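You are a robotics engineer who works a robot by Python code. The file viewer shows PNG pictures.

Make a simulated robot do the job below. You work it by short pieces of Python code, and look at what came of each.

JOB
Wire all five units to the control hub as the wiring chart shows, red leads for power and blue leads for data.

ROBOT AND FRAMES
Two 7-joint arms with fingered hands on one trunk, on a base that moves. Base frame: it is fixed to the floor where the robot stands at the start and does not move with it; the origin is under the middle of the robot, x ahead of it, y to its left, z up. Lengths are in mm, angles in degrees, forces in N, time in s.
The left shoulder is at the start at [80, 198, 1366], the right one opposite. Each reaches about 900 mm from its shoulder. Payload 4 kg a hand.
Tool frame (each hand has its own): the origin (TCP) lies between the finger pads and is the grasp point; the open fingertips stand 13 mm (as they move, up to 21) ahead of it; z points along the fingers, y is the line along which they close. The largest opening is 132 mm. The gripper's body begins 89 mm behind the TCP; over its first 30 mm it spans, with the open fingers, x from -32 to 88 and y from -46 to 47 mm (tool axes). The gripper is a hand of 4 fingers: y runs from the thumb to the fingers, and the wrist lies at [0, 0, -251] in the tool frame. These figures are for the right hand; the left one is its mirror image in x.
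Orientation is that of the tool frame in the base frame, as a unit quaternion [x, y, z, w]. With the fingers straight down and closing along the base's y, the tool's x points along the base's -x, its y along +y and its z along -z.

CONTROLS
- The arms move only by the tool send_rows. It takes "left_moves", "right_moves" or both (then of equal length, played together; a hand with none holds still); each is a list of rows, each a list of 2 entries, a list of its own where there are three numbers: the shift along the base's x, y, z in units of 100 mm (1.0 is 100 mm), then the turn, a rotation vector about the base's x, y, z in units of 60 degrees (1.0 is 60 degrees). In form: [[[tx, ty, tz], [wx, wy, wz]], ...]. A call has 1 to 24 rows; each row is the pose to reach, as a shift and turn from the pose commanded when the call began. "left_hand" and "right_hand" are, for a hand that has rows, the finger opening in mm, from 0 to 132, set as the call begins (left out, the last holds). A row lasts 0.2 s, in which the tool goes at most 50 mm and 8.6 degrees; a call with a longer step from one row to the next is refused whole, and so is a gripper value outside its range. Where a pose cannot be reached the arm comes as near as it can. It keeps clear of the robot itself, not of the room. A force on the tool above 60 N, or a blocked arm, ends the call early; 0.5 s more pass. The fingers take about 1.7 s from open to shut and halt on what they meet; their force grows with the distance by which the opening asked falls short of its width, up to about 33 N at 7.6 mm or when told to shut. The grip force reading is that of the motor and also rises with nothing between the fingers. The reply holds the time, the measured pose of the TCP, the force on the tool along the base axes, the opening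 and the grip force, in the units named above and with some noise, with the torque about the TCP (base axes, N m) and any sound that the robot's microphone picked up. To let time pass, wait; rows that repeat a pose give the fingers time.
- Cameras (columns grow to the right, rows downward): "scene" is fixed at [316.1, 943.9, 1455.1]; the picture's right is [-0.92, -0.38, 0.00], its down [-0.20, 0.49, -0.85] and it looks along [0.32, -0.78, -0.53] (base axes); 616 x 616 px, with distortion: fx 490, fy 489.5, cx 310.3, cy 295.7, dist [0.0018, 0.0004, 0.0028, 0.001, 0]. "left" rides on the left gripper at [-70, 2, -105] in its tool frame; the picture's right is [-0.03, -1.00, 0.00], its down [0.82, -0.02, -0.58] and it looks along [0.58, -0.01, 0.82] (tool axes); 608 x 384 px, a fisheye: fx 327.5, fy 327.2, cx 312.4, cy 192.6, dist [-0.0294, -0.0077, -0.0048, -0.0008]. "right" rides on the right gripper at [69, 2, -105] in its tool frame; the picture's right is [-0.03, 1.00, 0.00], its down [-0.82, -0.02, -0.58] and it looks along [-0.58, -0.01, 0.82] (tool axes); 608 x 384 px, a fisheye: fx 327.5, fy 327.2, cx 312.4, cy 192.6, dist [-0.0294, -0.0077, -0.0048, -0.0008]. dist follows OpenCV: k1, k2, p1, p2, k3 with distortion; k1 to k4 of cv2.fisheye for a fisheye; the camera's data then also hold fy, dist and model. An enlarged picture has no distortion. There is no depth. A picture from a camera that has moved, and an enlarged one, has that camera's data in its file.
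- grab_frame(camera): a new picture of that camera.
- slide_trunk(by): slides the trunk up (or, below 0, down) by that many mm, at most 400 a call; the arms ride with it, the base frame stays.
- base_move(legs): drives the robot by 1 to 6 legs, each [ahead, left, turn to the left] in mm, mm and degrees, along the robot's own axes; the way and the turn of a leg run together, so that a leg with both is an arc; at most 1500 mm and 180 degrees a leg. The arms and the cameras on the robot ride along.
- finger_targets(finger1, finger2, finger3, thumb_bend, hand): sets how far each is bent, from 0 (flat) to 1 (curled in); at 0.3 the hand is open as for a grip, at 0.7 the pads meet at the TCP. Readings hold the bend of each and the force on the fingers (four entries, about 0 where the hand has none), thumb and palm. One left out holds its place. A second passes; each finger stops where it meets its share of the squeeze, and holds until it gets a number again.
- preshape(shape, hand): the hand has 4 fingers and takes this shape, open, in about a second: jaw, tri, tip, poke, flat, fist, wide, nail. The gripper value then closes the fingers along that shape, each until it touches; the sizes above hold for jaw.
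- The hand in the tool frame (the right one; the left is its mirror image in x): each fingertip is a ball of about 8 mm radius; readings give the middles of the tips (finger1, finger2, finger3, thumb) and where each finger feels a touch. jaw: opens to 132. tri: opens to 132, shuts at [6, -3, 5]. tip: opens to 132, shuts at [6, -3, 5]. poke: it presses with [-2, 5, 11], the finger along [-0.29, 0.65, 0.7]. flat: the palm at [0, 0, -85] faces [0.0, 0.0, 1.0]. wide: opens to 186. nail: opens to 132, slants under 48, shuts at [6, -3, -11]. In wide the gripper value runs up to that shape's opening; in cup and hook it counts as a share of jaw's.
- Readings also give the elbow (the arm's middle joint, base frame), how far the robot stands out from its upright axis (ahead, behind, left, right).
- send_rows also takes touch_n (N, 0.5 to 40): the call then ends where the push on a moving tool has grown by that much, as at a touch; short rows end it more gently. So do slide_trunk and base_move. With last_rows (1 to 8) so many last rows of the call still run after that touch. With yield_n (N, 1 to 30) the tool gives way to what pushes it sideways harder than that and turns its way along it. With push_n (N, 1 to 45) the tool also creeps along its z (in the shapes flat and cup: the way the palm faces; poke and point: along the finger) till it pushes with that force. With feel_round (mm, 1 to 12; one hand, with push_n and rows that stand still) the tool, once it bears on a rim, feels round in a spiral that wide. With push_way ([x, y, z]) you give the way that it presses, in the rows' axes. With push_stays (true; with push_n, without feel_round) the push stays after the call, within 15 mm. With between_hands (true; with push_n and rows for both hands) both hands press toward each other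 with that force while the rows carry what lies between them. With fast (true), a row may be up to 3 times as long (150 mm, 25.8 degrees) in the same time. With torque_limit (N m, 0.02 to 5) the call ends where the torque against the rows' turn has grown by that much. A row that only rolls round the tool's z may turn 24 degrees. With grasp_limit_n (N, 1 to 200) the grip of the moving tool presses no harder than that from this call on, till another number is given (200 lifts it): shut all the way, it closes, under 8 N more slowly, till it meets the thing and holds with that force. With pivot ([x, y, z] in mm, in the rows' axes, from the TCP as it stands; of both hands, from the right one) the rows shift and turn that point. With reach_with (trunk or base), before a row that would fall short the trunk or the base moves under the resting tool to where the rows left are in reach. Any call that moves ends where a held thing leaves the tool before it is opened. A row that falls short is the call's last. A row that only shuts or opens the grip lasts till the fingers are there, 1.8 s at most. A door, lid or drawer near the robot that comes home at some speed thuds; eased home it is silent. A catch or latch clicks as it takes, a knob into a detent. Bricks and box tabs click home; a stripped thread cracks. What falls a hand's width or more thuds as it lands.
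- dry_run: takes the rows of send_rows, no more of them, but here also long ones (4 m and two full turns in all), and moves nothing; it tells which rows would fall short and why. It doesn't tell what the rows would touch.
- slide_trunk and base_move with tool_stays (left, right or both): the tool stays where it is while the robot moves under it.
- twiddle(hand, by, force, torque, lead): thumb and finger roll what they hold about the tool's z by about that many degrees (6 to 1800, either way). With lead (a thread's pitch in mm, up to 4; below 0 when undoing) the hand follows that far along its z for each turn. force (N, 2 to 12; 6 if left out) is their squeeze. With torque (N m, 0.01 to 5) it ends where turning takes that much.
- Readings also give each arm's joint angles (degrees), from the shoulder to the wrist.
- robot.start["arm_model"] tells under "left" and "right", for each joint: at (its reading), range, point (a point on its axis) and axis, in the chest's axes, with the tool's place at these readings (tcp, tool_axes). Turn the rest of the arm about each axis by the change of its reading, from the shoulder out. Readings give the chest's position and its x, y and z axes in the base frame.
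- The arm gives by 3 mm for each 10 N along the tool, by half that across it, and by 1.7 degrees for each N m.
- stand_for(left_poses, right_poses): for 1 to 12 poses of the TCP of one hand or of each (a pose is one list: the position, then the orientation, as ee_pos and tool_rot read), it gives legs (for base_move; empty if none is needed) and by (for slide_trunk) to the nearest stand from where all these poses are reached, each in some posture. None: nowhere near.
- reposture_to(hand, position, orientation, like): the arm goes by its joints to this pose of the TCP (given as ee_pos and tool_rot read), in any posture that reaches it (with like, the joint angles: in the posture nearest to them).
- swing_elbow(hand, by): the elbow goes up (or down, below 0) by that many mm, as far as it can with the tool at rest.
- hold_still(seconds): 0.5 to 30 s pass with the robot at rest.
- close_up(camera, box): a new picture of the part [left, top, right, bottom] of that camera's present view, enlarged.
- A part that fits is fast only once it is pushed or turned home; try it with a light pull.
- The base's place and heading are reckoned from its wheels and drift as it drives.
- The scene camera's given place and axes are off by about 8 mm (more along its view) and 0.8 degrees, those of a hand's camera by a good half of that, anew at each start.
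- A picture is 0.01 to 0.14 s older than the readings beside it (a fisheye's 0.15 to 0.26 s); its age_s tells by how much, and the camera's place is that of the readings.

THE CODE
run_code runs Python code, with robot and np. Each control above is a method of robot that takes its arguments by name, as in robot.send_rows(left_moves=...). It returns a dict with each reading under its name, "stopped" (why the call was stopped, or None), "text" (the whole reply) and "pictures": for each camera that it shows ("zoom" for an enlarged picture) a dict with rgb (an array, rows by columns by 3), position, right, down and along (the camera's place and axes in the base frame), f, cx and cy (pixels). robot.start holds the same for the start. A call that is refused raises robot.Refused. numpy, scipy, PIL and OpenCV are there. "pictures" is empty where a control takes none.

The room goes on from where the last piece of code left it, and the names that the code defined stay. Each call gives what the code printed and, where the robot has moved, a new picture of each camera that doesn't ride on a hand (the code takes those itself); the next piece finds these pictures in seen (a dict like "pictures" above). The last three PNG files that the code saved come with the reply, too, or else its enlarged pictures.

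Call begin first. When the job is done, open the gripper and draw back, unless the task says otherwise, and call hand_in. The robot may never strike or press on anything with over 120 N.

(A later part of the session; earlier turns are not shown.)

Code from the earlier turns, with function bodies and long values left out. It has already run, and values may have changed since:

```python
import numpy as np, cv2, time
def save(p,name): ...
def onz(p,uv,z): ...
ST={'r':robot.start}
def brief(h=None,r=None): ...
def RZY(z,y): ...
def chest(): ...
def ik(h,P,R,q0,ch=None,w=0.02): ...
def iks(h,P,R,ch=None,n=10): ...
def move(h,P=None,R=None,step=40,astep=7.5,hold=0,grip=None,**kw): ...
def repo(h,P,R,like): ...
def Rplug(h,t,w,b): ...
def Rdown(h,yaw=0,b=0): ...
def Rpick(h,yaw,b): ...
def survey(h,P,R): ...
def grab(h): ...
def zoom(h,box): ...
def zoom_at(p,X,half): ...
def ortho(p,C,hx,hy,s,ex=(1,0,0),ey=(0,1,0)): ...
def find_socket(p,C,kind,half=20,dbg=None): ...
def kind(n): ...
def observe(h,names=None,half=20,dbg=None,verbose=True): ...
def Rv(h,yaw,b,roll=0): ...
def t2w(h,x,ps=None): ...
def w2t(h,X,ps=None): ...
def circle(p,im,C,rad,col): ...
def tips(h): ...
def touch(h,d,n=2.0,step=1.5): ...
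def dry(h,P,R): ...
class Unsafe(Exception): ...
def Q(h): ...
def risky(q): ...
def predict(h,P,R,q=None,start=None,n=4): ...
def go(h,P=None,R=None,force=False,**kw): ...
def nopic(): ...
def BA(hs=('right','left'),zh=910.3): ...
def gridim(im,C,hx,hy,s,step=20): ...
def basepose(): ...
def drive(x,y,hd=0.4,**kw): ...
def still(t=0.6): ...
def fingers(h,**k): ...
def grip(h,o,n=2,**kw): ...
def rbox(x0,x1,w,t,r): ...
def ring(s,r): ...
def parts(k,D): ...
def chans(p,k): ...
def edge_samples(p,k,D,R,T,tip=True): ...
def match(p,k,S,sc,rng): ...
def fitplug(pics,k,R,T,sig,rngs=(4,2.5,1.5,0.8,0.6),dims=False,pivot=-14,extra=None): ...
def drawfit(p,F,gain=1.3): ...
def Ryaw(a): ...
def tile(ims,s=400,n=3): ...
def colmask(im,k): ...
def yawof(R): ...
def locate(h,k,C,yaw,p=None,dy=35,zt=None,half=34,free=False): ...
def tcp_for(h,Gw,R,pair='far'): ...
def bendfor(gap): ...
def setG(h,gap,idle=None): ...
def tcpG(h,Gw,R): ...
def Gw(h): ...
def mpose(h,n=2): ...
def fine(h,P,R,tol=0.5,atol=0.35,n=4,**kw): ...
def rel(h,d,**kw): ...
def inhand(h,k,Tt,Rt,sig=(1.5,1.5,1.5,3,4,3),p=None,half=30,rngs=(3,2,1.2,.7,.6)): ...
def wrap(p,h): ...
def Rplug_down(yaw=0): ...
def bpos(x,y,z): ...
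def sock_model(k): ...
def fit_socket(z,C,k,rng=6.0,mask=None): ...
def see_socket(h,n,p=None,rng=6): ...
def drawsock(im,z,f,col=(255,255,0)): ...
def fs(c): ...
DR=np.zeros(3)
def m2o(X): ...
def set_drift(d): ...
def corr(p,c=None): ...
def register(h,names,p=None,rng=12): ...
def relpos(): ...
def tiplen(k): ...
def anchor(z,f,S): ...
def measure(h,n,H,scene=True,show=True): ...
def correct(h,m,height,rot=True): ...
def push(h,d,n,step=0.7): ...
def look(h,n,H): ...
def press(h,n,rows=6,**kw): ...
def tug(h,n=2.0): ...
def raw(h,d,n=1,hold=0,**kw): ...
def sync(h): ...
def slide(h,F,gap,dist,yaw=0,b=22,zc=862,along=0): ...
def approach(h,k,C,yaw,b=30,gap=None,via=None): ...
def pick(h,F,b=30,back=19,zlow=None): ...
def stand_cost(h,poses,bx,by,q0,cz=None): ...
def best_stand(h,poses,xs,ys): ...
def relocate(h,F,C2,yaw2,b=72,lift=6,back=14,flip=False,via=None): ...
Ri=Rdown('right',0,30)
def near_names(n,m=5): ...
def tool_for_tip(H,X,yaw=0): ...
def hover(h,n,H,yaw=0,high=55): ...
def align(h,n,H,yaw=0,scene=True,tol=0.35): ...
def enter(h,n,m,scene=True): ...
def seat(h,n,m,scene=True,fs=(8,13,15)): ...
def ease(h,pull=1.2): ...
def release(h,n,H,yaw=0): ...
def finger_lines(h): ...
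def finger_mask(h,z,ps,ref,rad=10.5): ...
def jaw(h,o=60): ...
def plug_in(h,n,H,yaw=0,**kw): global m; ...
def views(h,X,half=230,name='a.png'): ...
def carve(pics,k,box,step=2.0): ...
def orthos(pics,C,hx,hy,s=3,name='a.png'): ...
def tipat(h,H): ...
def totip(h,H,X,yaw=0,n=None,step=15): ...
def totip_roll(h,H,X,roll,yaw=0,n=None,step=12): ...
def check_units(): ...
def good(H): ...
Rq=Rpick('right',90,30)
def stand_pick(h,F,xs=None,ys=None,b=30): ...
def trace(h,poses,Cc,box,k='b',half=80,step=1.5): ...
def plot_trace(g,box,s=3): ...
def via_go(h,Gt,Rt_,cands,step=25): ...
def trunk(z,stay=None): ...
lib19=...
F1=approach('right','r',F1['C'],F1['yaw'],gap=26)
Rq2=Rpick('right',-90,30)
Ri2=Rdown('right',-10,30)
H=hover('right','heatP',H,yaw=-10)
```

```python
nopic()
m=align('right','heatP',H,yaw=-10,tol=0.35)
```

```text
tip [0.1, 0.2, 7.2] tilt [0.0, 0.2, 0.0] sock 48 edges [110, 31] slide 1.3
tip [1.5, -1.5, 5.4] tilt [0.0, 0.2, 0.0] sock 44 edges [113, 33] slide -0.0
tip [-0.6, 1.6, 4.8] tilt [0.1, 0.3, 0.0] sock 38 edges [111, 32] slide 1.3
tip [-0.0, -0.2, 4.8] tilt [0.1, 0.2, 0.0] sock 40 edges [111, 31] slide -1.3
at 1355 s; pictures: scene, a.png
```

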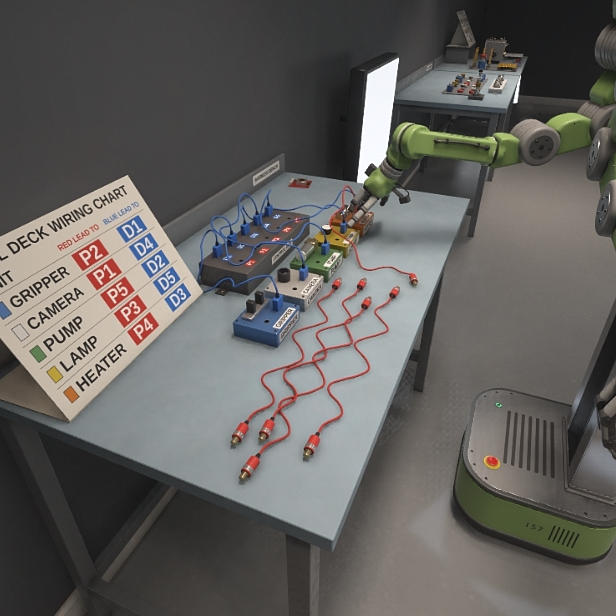

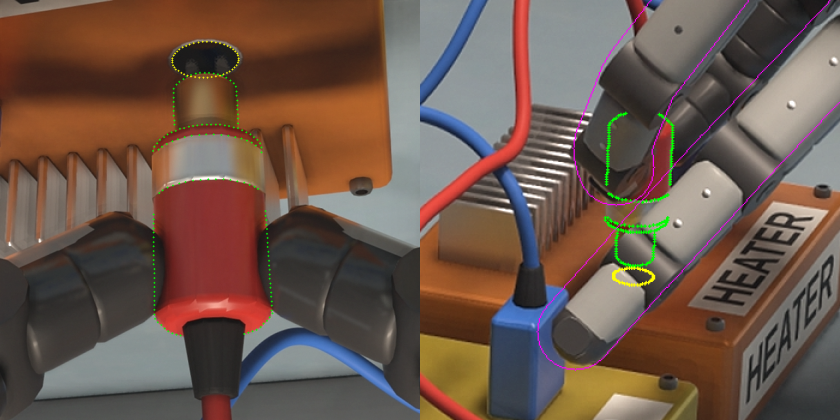

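```python
nopic()
import inspect
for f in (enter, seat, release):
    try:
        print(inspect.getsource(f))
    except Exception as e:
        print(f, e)
print(brief('right'))
print(m)
```

```text
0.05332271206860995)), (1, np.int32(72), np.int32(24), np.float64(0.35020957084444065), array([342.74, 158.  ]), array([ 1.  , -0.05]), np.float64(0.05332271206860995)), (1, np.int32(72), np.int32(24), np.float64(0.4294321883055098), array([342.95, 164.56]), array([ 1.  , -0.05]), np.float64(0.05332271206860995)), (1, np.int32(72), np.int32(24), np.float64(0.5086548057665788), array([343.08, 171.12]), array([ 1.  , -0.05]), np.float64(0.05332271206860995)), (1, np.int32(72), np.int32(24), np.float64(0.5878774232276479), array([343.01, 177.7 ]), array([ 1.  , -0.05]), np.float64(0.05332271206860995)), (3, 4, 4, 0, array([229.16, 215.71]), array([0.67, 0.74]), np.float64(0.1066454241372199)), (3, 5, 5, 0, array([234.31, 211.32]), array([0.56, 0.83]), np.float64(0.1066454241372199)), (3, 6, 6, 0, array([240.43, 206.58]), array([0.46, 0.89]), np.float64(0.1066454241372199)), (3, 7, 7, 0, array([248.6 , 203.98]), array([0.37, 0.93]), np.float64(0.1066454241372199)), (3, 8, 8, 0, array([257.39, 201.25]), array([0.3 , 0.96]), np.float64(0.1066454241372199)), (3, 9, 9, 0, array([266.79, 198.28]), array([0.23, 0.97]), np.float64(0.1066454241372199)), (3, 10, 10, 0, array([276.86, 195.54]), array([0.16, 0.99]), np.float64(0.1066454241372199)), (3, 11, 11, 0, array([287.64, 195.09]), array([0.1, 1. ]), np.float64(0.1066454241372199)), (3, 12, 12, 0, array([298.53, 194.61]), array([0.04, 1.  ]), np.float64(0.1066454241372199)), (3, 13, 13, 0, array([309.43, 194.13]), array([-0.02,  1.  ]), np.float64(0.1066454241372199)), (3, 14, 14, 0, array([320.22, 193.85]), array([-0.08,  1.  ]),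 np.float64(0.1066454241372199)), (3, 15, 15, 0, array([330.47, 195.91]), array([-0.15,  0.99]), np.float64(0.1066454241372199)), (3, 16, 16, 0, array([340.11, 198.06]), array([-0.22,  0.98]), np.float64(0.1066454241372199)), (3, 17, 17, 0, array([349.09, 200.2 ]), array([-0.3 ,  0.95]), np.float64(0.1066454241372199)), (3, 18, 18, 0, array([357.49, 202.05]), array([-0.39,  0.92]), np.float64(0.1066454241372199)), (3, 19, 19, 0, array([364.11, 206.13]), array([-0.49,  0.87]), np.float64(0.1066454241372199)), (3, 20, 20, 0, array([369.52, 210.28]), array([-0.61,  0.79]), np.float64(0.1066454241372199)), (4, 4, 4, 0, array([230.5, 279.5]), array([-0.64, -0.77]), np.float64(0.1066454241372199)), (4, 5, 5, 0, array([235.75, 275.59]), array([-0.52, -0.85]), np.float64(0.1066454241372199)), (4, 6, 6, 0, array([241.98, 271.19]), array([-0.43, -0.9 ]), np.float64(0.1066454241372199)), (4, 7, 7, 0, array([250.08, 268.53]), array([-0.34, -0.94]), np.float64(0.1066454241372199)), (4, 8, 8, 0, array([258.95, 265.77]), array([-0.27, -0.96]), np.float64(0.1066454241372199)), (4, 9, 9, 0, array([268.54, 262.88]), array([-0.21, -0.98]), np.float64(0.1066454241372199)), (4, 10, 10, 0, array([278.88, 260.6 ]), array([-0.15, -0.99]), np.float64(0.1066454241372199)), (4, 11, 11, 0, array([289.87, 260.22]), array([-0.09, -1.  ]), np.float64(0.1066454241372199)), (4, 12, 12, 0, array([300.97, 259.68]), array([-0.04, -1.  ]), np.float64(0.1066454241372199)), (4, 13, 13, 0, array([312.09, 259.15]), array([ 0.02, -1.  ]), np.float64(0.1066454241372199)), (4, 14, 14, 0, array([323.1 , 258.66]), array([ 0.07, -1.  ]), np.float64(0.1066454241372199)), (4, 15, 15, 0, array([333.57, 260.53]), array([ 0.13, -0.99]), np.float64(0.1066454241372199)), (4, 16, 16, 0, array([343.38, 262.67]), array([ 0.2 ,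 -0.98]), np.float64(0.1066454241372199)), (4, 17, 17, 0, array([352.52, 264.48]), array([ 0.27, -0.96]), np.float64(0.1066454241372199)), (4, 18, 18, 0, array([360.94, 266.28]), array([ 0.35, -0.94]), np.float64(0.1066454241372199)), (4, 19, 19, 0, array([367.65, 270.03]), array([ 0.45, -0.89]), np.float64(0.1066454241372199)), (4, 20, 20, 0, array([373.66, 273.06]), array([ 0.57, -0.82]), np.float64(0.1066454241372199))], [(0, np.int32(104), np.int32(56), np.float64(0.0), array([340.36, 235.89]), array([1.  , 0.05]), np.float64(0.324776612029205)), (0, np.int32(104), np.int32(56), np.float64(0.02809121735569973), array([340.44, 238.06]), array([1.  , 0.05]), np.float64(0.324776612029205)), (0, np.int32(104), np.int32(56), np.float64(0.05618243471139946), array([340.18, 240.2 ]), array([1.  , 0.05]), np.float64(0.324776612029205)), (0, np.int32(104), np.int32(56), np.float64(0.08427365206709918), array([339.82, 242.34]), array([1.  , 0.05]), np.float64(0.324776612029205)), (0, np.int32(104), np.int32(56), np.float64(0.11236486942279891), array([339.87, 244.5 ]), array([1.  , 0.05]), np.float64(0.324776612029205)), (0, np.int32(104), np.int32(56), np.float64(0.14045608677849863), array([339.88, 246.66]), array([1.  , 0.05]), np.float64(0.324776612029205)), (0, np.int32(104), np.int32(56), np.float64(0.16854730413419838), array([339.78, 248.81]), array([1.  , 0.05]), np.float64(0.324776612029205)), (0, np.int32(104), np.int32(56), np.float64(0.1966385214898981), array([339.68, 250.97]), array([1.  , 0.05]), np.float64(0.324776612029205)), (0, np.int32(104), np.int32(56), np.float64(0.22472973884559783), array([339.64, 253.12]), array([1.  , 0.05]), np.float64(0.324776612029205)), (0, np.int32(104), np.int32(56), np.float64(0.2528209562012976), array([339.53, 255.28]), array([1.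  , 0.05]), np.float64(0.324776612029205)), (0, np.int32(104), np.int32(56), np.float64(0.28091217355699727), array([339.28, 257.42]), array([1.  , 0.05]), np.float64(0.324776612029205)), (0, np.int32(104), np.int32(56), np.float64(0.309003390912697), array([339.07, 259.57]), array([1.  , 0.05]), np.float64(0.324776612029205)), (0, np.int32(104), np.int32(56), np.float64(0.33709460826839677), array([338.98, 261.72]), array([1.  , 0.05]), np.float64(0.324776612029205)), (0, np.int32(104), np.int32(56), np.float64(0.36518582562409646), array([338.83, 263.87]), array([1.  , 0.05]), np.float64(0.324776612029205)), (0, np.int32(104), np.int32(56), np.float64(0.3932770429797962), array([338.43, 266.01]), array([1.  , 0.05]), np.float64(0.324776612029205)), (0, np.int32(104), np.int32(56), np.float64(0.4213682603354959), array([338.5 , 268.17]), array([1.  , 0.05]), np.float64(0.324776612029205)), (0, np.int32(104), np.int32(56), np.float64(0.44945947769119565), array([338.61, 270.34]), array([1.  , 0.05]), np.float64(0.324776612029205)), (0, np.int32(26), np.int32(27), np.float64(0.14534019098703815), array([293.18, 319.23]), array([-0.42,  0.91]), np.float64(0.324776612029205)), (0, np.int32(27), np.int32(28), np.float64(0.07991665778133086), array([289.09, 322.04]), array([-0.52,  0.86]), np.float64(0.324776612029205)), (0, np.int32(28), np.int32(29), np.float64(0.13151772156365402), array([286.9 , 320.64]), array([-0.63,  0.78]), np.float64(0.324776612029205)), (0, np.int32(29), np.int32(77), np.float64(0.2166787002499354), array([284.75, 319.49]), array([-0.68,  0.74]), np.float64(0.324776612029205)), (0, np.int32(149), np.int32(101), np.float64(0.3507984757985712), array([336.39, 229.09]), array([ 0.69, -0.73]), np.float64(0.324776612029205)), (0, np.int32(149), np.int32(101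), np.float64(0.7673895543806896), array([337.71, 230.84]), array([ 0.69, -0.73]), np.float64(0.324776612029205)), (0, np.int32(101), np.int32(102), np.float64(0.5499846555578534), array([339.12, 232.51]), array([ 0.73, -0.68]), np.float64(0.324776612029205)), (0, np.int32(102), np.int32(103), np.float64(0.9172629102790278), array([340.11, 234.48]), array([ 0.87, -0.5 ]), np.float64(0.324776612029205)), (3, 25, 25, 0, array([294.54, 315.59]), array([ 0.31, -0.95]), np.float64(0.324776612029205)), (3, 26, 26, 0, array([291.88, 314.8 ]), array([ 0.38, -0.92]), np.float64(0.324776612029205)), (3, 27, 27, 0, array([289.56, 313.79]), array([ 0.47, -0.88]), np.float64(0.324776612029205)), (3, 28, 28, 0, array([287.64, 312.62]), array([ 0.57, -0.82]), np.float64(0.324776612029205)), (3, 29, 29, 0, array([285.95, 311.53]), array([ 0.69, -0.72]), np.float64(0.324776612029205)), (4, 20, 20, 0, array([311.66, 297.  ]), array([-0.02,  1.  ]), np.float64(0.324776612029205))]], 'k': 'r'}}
at 1355 s; pictures: none, as the robot has not moved
```

```python
nopic()
import inspect, glob, os
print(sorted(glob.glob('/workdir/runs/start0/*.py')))
import re
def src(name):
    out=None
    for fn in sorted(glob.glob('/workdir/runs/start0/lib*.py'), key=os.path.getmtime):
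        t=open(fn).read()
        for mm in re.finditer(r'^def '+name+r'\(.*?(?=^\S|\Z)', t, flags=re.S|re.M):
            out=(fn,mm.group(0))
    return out
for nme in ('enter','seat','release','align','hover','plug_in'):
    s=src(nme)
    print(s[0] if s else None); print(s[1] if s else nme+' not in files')
print(brief('right'))
print(list(m.keys()))
```

```text
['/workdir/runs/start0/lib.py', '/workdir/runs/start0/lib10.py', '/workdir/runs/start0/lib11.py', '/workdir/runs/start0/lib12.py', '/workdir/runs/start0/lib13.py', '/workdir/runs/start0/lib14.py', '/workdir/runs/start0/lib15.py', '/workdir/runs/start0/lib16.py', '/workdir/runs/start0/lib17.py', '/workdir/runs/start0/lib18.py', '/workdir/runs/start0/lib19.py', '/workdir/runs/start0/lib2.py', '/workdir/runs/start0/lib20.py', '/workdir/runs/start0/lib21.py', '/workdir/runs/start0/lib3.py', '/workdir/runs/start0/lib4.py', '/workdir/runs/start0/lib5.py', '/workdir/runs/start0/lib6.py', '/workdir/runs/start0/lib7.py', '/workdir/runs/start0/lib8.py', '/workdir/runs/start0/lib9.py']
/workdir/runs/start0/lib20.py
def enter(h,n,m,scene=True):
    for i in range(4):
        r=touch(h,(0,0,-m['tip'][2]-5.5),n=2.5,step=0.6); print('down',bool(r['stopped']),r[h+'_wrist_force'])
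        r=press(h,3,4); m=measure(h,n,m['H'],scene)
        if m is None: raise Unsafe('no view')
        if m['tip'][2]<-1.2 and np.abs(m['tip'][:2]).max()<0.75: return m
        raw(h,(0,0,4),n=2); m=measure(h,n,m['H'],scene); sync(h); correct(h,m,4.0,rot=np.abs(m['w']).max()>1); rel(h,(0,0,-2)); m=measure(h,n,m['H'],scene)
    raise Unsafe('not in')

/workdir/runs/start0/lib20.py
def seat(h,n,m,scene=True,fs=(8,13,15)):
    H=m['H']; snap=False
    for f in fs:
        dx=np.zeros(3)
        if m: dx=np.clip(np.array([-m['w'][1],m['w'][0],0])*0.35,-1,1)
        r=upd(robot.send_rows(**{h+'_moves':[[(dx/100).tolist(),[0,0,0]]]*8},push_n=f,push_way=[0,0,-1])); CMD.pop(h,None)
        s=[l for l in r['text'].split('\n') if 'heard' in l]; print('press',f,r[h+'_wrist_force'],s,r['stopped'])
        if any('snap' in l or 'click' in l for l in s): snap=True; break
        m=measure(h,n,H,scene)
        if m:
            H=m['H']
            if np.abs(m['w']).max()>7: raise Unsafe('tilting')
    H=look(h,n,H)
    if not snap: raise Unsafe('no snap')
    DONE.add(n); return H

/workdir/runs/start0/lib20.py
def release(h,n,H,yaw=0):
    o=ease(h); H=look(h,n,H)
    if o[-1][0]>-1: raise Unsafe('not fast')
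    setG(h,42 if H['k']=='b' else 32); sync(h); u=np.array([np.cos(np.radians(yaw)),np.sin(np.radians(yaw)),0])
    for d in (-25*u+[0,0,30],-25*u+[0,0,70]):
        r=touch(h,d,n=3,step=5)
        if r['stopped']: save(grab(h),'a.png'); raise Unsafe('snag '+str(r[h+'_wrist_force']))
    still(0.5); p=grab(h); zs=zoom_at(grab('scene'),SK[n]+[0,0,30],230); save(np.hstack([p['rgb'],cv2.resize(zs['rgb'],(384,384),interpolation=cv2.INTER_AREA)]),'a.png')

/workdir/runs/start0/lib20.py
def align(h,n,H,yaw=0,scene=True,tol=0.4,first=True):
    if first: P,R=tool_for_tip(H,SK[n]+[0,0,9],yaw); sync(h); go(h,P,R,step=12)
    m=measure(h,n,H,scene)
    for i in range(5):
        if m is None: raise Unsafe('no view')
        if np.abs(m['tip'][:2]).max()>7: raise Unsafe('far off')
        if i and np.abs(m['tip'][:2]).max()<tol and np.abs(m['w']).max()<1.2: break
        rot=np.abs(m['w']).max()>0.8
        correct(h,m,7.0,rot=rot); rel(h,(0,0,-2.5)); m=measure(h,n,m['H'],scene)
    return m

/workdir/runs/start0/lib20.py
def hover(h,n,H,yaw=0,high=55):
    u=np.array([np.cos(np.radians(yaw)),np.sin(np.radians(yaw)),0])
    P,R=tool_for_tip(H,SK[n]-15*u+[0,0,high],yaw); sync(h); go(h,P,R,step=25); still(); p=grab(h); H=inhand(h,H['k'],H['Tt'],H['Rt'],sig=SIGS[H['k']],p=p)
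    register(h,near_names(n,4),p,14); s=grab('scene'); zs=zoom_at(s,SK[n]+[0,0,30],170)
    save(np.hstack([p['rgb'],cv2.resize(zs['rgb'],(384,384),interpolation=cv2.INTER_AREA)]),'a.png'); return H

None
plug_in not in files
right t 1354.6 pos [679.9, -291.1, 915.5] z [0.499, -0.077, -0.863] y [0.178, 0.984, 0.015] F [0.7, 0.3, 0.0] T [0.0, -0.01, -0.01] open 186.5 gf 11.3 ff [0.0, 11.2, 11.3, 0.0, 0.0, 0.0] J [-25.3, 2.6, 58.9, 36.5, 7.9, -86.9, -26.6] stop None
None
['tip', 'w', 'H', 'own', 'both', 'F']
at 1355 s; pictures: none, as the robot has not moved
```

```python
nopic()
m=enter('right','heatP',m)
H=seat('right','heatP',m)
```

```text
down True [-0.6, -0.3, 0.1]
press 3 None [ 0.5 -0.4 -0.4] [-0.5, -0.2, 3.0] [0.0, 11.7, 12.0, 0.0] []
tip [0.1, -0.1, -2.9] tilt [-0.1, 2.3, 0.0] sock 31 edges [105, 33] slide -1.0
press 8 [-0.3, 0.1, 7.4] [] None
tip [-0.3, -0.1, -6.1] tilt [-0.9, 1.4, 0.0] sock 31 edges [91, 40] slide 0.0
press 13 [-0.1, 0.0, 8.4] ['heard: snap'] None
inhand G@ [-16.3   0.4  -0.3] b 29.6 side -2.6 dx [-0.7 -0.   0.  -0.   2.2  0.4  0. ] fit 80 84 0.04
shoulder above top [-1.7 -0.6  0. ]
at 1364 s; pictures: scene, a.png
```

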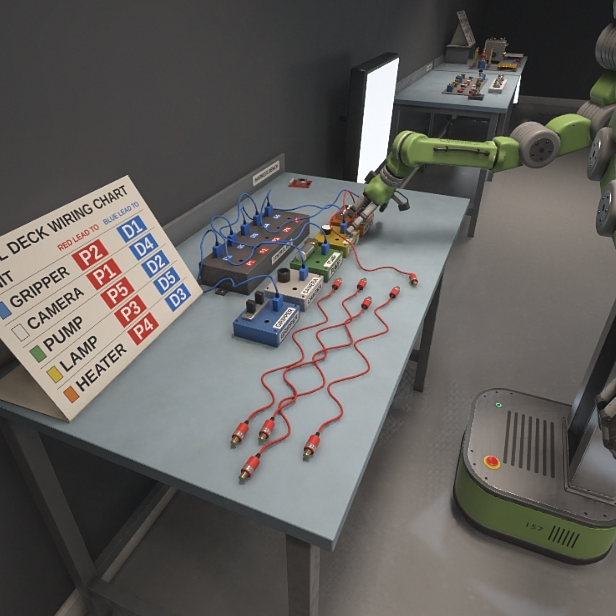

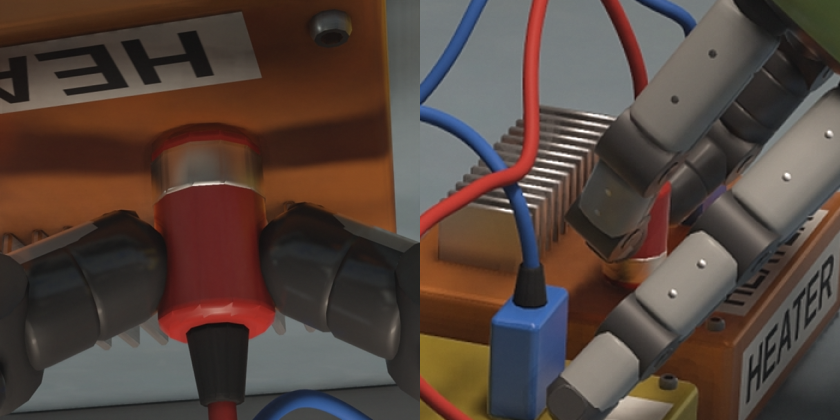

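```python
nopic()
release('right','heatP',H,-10)
print(brief('right'))
```

```text
ease [(9.07, 897.9), (3.69, 897.6), (0.25, 898.1), (-2.16, 898.5)]
inhand G@ [-17.8   0.5  -0.3] b 31.2 side -1.5 dx [ 1.5 -0.1  0.   0.  -1.6 -1.1  0. ] fit 81 88 0.05
shoulder above top [-1.2 -1.1  1. ]
right t 1375.8 pos [630.9, -283.9, 998.1] z [0.497, -0.075, -0.864] y [0.179, 0.984, 0.017] F [-0.3, -0.3, -0.3] T [0.0, -0.02, -0.02] open 186.5 gf 0.1 ff [0.0, 0.0, 0.1, 0.1, 0.0, 0.0] J [-29.0, -9.2, 75.6, 44.2, 14.5, -104.3, -19.6] stop None
None
at 1376 s; pictures: scene, a.png
```

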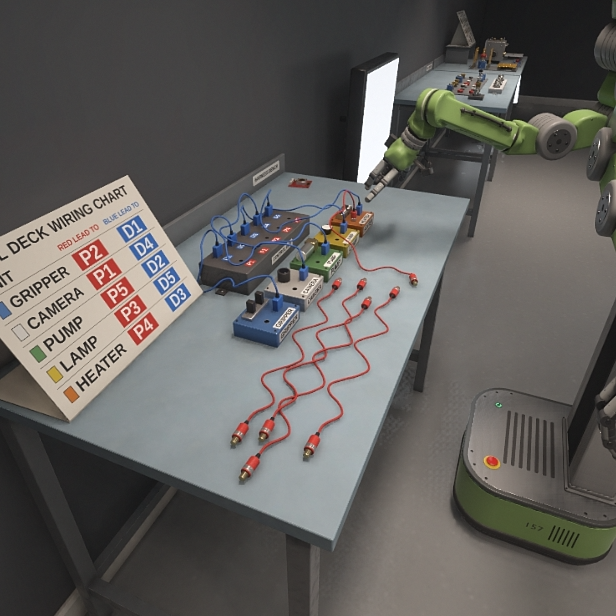

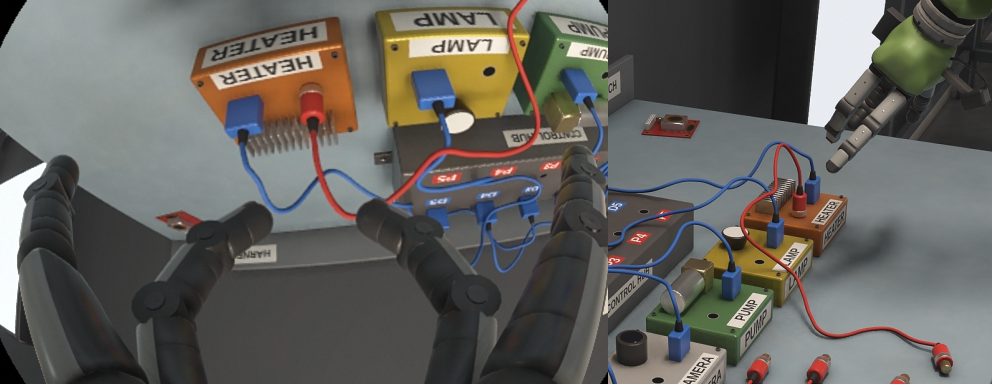

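```python
nopic()
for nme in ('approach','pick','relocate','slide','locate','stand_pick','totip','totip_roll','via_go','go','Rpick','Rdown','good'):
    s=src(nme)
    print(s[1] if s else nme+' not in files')
rel('right',(-30,0,30),touch_n=3)
s=grab('scene')
print(onz(s,(413,279),858))
```

```text
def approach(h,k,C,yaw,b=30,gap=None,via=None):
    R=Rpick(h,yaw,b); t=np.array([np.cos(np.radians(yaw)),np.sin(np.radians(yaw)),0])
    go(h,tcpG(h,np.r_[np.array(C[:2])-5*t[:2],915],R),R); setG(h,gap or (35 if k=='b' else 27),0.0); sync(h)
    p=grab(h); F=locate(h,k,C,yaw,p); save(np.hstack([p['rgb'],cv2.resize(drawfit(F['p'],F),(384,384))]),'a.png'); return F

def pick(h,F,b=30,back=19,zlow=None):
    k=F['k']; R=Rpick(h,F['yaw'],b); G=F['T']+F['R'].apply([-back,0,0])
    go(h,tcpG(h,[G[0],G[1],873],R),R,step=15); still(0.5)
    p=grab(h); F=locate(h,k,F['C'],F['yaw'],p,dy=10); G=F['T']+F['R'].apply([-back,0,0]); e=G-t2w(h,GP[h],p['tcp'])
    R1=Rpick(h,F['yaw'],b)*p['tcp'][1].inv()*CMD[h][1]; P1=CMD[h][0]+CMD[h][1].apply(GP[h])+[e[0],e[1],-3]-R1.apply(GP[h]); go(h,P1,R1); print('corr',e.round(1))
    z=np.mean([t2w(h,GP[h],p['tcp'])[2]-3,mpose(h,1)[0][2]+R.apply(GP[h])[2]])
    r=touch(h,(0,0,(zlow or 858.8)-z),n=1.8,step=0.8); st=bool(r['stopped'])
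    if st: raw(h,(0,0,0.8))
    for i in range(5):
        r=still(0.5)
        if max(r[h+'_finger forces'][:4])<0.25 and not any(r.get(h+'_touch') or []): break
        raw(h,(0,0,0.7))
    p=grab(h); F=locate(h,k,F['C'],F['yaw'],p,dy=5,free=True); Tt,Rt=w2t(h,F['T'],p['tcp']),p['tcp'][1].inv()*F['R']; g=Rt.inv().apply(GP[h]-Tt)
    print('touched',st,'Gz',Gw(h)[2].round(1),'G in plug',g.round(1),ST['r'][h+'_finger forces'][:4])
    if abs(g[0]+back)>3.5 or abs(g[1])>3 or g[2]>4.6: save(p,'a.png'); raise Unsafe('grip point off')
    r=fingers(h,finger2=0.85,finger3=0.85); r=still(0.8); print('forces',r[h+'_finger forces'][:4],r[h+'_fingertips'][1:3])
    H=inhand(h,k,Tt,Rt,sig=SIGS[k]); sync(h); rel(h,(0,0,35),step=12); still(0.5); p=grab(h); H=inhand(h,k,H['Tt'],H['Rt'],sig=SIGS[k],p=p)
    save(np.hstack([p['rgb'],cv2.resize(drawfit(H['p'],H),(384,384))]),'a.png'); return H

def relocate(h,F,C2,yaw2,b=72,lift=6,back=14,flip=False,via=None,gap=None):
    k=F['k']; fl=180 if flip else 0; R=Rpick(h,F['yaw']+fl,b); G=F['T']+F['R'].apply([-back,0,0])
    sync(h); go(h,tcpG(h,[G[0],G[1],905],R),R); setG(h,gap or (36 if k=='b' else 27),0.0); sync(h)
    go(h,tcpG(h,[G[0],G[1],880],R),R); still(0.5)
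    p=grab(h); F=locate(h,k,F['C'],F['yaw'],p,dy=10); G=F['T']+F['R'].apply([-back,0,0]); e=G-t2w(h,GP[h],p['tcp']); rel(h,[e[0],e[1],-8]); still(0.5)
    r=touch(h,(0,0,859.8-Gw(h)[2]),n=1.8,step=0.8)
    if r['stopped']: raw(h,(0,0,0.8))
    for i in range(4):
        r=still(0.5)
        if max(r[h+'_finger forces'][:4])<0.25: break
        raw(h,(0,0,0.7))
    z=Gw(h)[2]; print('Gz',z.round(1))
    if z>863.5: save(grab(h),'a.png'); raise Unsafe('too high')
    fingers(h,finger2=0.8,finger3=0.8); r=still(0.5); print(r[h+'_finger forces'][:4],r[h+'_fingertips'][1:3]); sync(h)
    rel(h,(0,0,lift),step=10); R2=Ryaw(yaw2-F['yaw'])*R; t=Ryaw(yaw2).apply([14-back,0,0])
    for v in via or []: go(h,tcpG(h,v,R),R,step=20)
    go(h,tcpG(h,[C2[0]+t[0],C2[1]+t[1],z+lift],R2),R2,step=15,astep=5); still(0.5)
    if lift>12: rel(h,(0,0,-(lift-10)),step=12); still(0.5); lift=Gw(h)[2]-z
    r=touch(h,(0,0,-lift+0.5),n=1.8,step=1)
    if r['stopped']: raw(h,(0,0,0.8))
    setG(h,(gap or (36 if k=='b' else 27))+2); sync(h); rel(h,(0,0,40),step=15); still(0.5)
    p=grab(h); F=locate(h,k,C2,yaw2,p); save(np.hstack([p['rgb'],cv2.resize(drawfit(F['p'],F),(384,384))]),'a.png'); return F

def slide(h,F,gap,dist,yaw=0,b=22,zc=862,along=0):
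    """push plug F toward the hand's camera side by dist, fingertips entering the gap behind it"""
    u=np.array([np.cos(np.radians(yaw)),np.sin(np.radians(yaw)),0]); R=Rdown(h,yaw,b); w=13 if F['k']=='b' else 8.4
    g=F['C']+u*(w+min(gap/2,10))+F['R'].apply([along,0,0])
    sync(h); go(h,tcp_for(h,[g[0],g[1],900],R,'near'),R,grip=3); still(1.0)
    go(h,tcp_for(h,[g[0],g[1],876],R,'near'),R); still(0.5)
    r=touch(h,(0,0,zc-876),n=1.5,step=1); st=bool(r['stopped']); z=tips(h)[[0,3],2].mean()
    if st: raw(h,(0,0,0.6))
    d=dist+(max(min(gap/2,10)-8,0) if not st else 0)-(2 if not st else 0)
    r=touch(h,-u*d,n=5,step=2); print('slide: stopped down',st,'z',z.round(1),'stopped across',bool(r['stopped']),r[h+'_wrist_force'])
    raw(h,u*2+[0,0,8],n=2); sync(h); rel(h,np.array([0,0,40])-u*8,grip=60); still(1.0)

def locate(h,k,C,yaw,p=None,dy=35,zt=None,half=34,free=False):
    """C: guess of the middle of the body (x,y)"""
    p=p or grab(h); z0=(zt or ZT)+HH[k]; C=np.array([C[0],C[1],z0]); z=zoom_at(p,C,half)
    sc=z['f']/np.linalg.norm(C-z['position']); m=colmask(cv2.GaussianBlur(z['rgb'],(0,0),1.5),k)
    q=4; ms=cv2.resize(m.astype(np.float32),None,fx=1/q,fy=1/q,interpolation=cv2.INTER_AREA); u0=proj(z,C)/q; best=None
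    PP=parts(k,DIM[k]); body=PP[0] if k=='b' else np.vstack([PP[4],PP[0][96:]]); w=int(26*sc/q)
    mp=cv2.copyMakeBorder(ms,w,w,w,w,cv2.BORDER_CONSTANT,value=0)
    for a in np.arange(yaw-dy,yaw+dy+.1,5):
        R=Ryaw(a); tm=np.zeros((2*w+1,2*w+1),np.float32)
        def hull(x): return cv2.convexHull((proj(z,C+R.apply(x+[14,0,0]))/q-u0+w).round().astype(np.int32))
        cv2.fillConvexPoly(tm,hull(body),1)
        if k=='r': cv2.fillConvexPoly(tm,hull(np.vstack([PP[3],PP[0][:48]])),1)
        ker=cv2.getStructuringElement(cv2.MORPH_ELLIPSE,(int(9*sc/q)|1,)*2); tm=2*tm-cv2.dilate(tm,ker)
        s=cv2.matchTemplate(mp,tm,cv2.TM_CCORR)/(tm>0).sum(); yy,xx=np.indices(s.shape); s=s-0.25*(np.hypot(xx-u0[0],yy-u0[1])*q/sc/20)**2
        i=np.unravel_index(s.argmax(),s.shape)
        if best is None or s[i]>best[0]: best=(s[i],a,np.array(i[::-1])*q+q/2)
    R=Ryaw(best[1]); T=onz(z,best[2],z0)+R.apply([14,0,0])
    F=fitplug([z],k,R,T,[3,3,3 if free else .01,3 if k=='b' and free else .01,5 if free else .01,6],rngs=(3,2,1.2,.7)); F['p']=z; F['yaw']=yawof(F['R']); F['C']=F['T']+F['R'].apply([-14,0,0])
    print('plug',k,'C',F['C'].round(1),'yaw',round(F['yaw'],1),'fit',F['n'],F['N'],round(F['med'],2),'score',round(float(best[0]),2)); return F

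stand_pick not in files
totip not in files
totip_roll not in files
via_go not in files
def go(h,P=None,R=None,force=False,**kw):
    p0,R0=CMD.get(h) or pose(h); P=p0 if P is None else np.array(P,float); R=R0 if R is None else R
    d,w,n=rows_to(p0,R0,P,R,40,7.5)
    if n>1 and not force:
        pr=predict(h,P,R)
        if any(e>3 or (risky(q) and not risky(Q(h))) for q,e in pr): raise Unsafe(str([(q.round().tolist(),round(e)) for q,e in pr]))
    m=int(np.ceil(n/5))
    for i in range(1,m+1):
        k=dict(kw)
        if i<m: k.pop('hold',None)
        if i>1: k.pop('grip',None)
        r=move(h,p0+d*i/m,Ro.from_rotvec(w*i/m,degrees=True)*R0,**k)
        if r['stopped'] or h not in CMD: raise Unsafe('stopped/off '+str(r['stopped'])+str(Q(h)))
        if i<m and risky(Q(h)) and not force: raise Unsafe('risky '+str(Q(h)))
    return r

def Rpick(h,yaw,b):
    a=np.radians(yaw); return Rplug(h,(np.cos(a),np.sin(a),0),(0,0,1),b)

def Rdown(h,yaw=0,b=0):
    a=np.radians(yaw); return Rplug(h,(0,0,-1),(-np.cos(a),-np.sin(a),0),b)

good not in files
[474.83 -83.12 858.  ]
at 1378 s; pictures: scene
```

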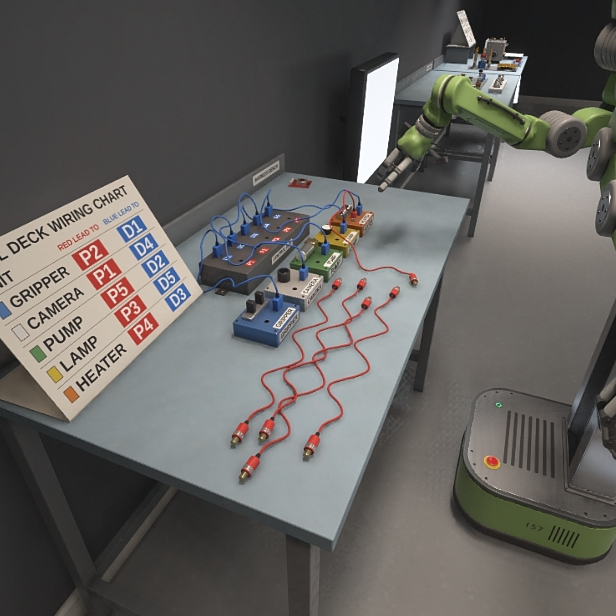

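```python
nopic()
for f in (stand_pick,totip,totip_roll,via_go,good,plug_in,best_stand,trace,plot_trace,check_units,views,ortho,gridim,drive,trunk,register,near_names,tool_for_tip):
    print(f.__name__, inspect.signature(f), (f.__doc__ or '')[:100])
s=grab('scene')
F=locate('scene','r',(472,-80),120,s,dy=50,half=110)
save(drawfit(F['p'],F),'a.png')
print(DR, bpos())
```

```text
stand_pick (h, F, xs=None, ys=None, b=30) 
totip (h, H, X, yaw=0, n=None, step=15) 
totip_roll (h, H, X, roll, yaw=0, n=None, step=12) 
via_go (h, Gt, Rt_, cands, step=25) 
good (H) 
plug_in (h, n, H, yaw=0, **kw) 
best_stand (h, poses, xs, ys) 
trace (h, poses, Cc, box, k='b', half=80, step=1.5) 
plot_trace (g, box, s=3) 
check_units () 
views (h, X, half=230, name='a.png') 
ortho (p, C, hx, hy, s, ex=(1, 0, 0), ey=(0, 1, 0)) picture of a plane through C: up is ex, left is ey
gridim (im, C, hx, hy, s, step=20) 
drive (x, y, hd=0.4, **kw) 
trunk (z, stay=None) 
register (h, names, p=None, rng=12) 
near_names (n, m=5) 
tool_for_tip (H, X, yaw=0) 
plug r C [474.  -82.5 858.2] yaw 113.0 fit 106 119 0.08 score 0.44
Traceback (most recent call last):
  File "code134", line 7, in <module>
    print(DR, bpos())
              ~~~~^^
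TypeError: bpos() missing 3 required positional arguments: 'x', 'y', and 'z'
at 1378 s; pictures: a.png
```

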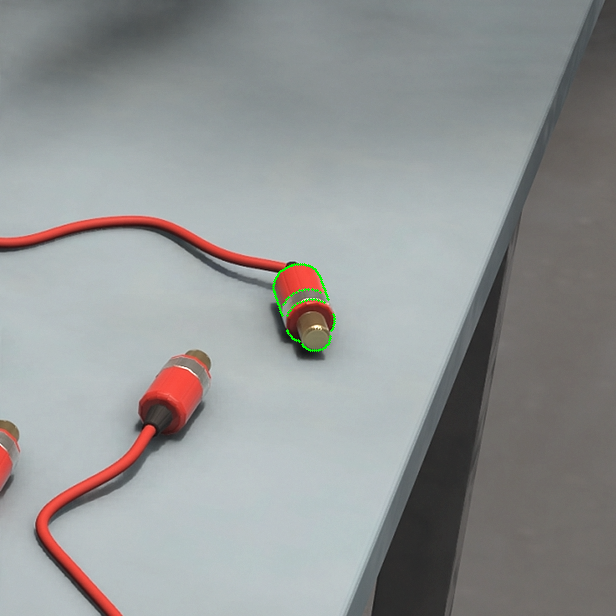

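```python
nopic()
print(DR, ST['r'].keys())
o=stand_pick('right',F)
print(o)
print(brief('right'))
print({k:v for k,v in ST['r'].items() if 'base' in k or 'chest' in k})
```

```text
[2.18 2.54 0.14] dict_keys(['stopped', 'text', 'time', 'left_ee_pos', 'left_tool_rot', 'left_wrist_force', 'left_wrist_torque', 'left_opening', 'left_gripper_force', 'left_shape', 'left_bend', 'left_finger forces', 'left_fingertips', 'left_joint angles', 'left_elbow', 'right_ee_pos', 'right_tool_rot', 'right_wrist_force', 'right_wrist_torque', 'right_opening', 'right_gripper_force', 'right_shape', 'right_bend', 'right_finger forces', 'right_fingertips', 'right_joint angles', 'right_elbow', "right joints allow a turn about the tool's z of", 'trunk travel left (down, up)', 'robot x, y, heading', 'stands out', 'chest position', 'chest axes', 'stops so far', 'pictures'])
2.3 180 -280.13685277938987 [[-34, -34, 83, 36, 88, -94, 29], [-34, -28, 73, 32, 88, -89, 21]]
2.3 120 -280.13685277938987 [[-29, -18, 77, 25, 91, -98, 28], [-29, -13, 68, 21, 90, -93, 18]]
(np.float64(2.28556422554713), 180, np.float64(-280.13685277938987), [array([-33.69, -33.96,  83.24,  35.62,  88.4 , -93.5 ,  28.95]), array([-33.69, -27.82,  73.44,  32.24,  88.09, -89.09,  20.83])])
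right t 1377.9 pos [599.4, -284.5, 1032.5] z [0.497, -0.075, -0.864] y [0.179, 0.984, 0.017] F [-0.1, 0.1, -0.9] T [0.01, 0.02, 0.0] open 186.5 gf 0.0 ff [0.1, 0.0, 0.0, 0.1, 0.0, 0.0] J [-31.1, -16.1, 83.2, 48.4, 17.2, -111.6, -15.8] stop None
None
{'chest position': [41.3, -288.8, 1342.9], 'chest axes': [[0.9999, 0.0152, -0.0008], [-0.0152, 0.9999, -0.0015], [0.0008, 0.0015, 1.0]]}
at 1378 s; pictures: none, as the robot has not moved
```

```python
nopic()
rel('right',(-40,0,10))
drive(115,-280)
sync('right')
Rp=Rpick('right',F['yaw'],30)
via_go('right',np.r_[F['C'][:2],990],Rp,[(np.array([560,-150,1020.]),Rq),(np.array([560,-200,1020.]),Rpick('right',90,55))])
print(brief('right'))
F=approach('right','r',F['C'],F['yaw'],gap=26)
print(brief('right'))
```

```text
base [110.5, -279.1, 0.9] None
[ 560. -150. 1020.] True 36
right t 1388.6 pos [473.4, -79.6, 1008.8] z [-0.337, 0.796, -0.504] y [0.92, 0.391, 0.003] F [0.3, -0.6, -0.1] T [-0.02, 0.02, -0.02] open 186.5 gf 0.1 ff [0.0, 0.1, 0.0, 0.0, 0.0, 0.1] J [-27.5, -21.2, 82.4, 38.8, 94.9, -110.0, 46.5] stop None
None
plug r C [472.  -86.8 858.2] yaw 113.2 fit 164 165 0.07 score 0.73
right t 1390.7 pos [476.8, -84.0, 934.9] z [-0.333, 0.797, -0.504] y [0.922, 0.388, 0.004] F [-0.8, 0.4, -0.6] T [0.02, -0.01, 0.01] open 189.2 gf 0.1 ff [0.0, 0.0, 0.0, 0.1, 0.0, 0.1] J [-26.7, -17.8, 72.0, 36.2, 92.4, -104.1, 35.2] stop None
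None
at 1391 s; pictures: scene, a.png
```

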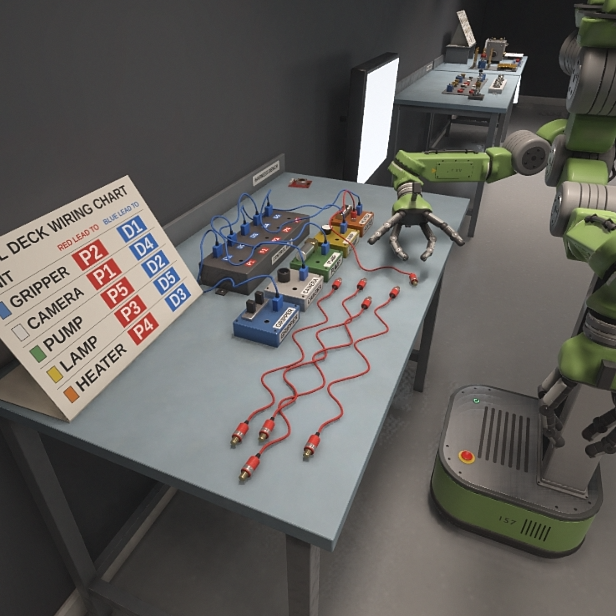

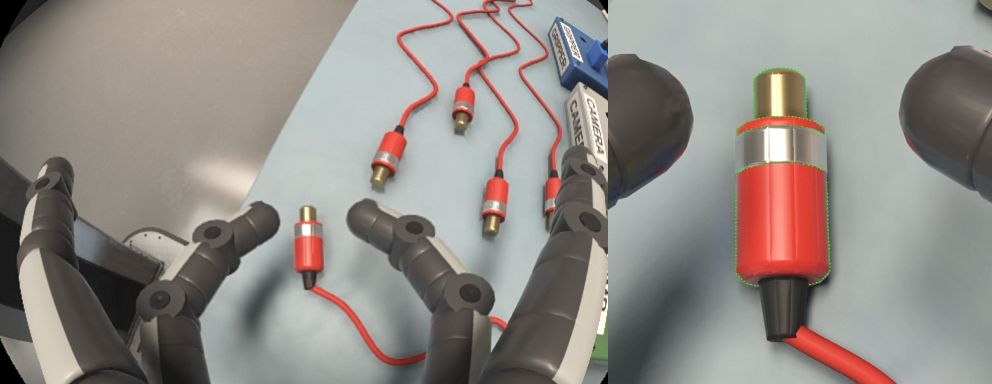

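```python
nopic()
H=pick('right',F,back=20.5)
print(good(H)); print(brief('right'))
```

```text
plug r C [473.9 -85.7 858.2] yaw 113.2 fit 156 160 0.09 score 0.7
corr [  1.9   0.6 -13.9]
[] stopped in row 1 (right hand): the held thing left the tool; the commanded pose is now the measured one
plug r C [472.2 -84.5 857.3] yaw 113.0 fit 150 160 0.04 score 0.7
touched False Gz 859.7 G in plug [-20.5  -0.6   2.8] [0.0, 0.0, 0.1, 0.0]
forces [0.0, 11.0, 11.0, 0.0] [[-18.5, 12.4, 3.2], [-17.5, -14.1, 3.9]]
inhand G@ [-17.5  -0.5  -0.2] b 28.7 side 0.9 dx [-3.  -0.1  3.1  0.   1.9 -0.5  0. ] fit 112 112 0.05
inhand G@ [-17.5  -0.4  -0.2] b 28.8 side 0.9 dx [ 0.  -0.  -0.   0.  -0.1 -0.   0. ] fit 109 110 0.05
None
right t 1402.6 pos [473.1, -85.5, 911.5] z [-0.347, 0.796, -0.496] y [0.917, 0.399, -0.001] F [-0.4, 0.2, -0.5] T [-0.02, 0.01, -0.02] open 190.4 gf 11.4 ff [0.0, 11.0, 11.0, 0.0, 0.0, 0.0] J [-26.6, -16.3, 68.5, 35.0, 92.5, -102.9, 31.6] stop None
None
at 1403 s; pictures: scene, a.png
```

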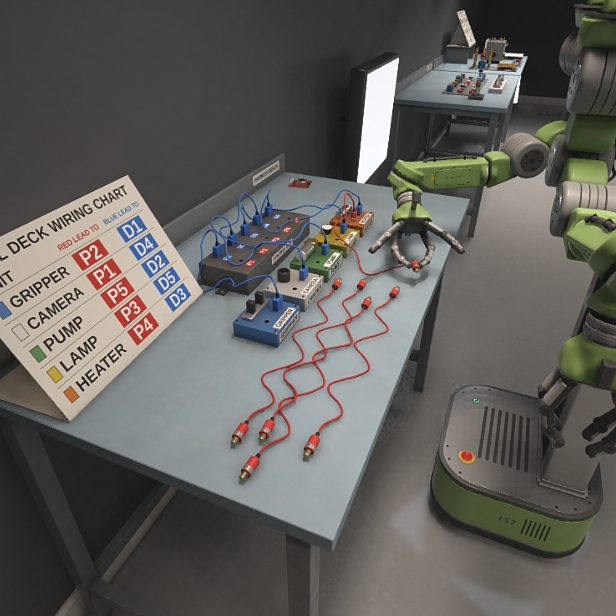

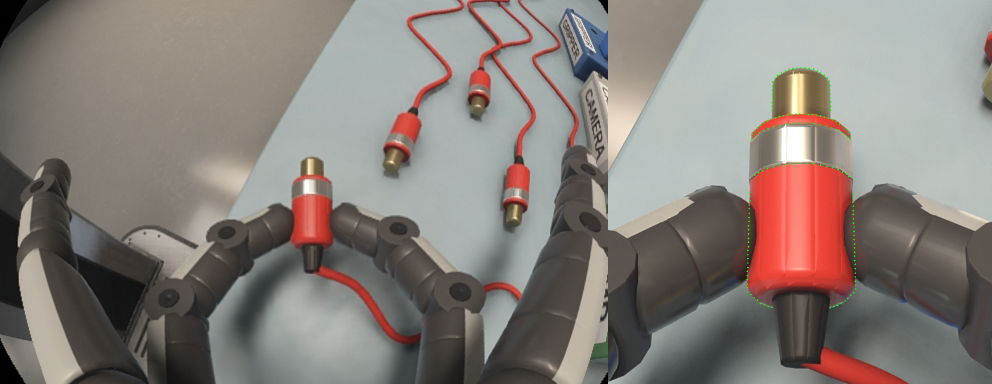

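```python
nopic()
sync('right')
rel('right',(40,-40,110),step=25)
via_go('right',np.array([620,-200,1070.]),Ri,[(np.array([570,-170,1050.]),Rpick('right',60,45)),(np.array([570,-170,1050.]),Rpick('right',90,55))])
still(0.5)
print(brief('right'))
views('right',np.array([740,-180,940.]),260)
```

```text
[ 570. -170. 1050.] True 28
right t 1413.7 pos [603.0, -199.9, 1069.1] z [0.5, -0.002, -0.866] y [0.001, 1.0, -0.002] F [0.0, 0.2, -0.8] T [-0.02, 0.04, 0.0] open 190.4 gf 11.5 ff [0.1, 11.0, 11.2, 0.0, 0.1, 0.0] J [-43.3, -13.3, 80.1, 60.9, 27.0, -131.5, -7.3] stop None
None
at 1414 s; pictures: scene, a.png
```

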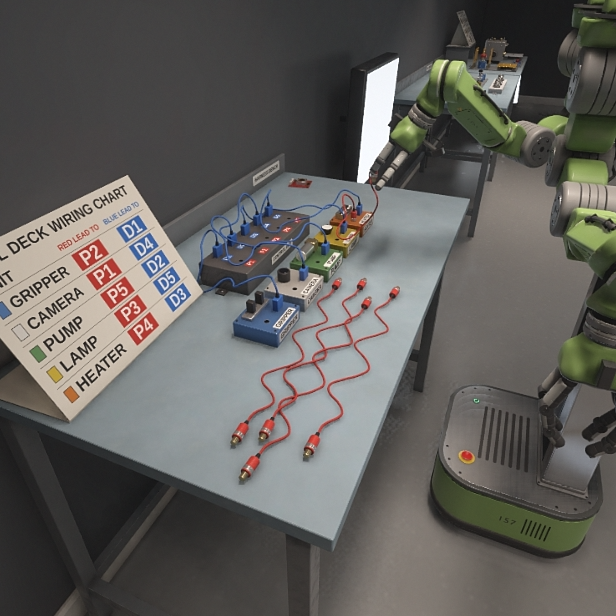

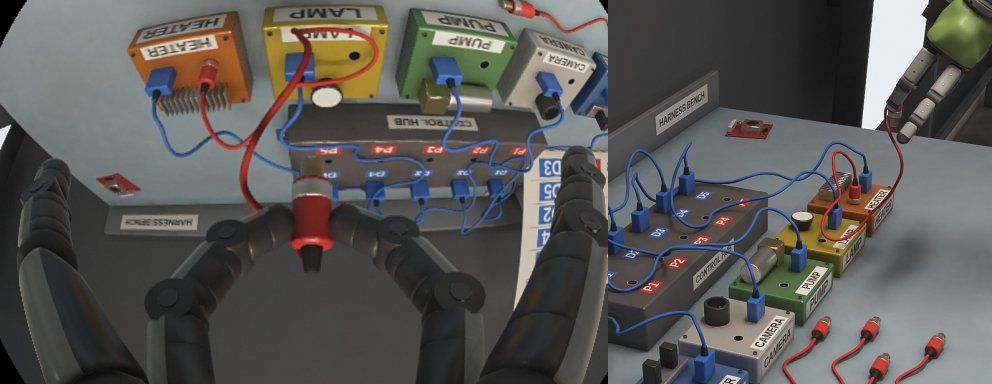

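```python
nopic()
drive(150,-170)
sync('right'); go('right',tcpG('right',[700,-90,1095],Ri),Ri,step=20)
still(0.5)
print(brief('right'))
views('right',np.array([760,-160,960.]),260)
```

```text
base [154.1, -169.4, 0.7] None
right t 1417.8 pos [682.1, -90.0, 1091.6] z [0.499, -0.002, -0.867] y [0.001, 1.0, -0.002] F [0.1, -0.2, -0.6] T [-0.02, -0.01, -0.03] open 190.4 gf 11.1 ff [0.0, 11.0, 11.1, 0.0, 0.0, 0.0] J [-39.8, -3.6, 78.6, 53.8, 28.6, -131.6, -10.3] stop None
None
at 1418 s; pictures: scene, a.png
```

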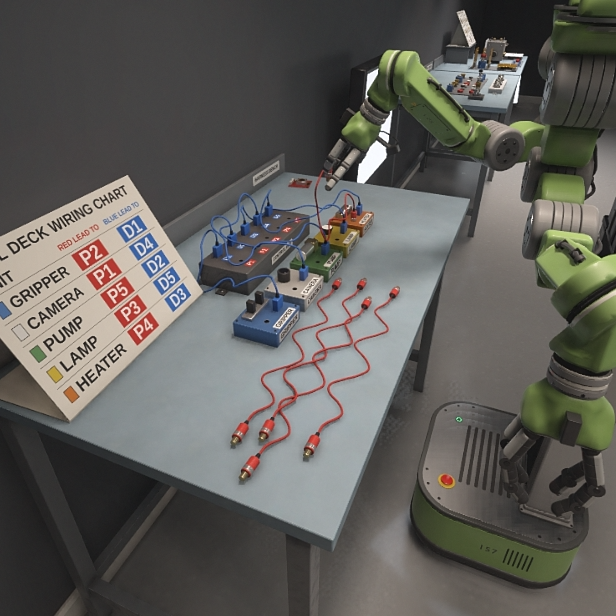

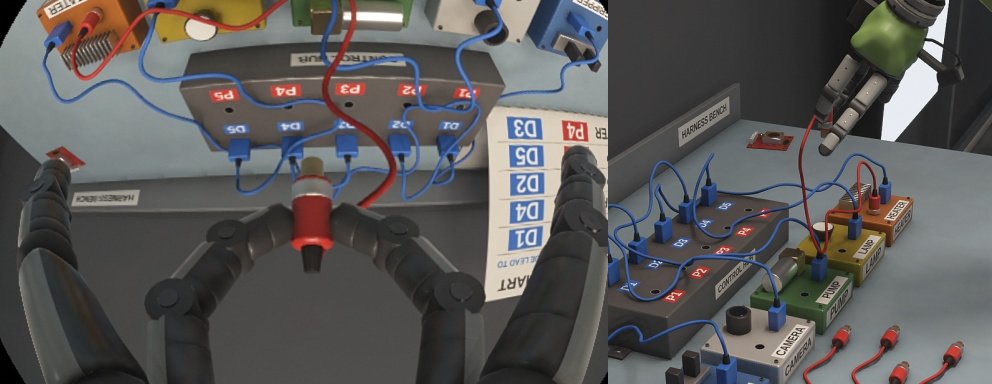

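```python
nopic()
s=grab('scene'); z=zoom_at(s,np.array([700,-130,950.]),120); p=grab('right')
save(np.hstack([z['rgb'],cv2.resize(p['rgb'][:192,150:454],(975,616))]),'a.png')
```

```text
at 1418 s; pictures: a.png
```

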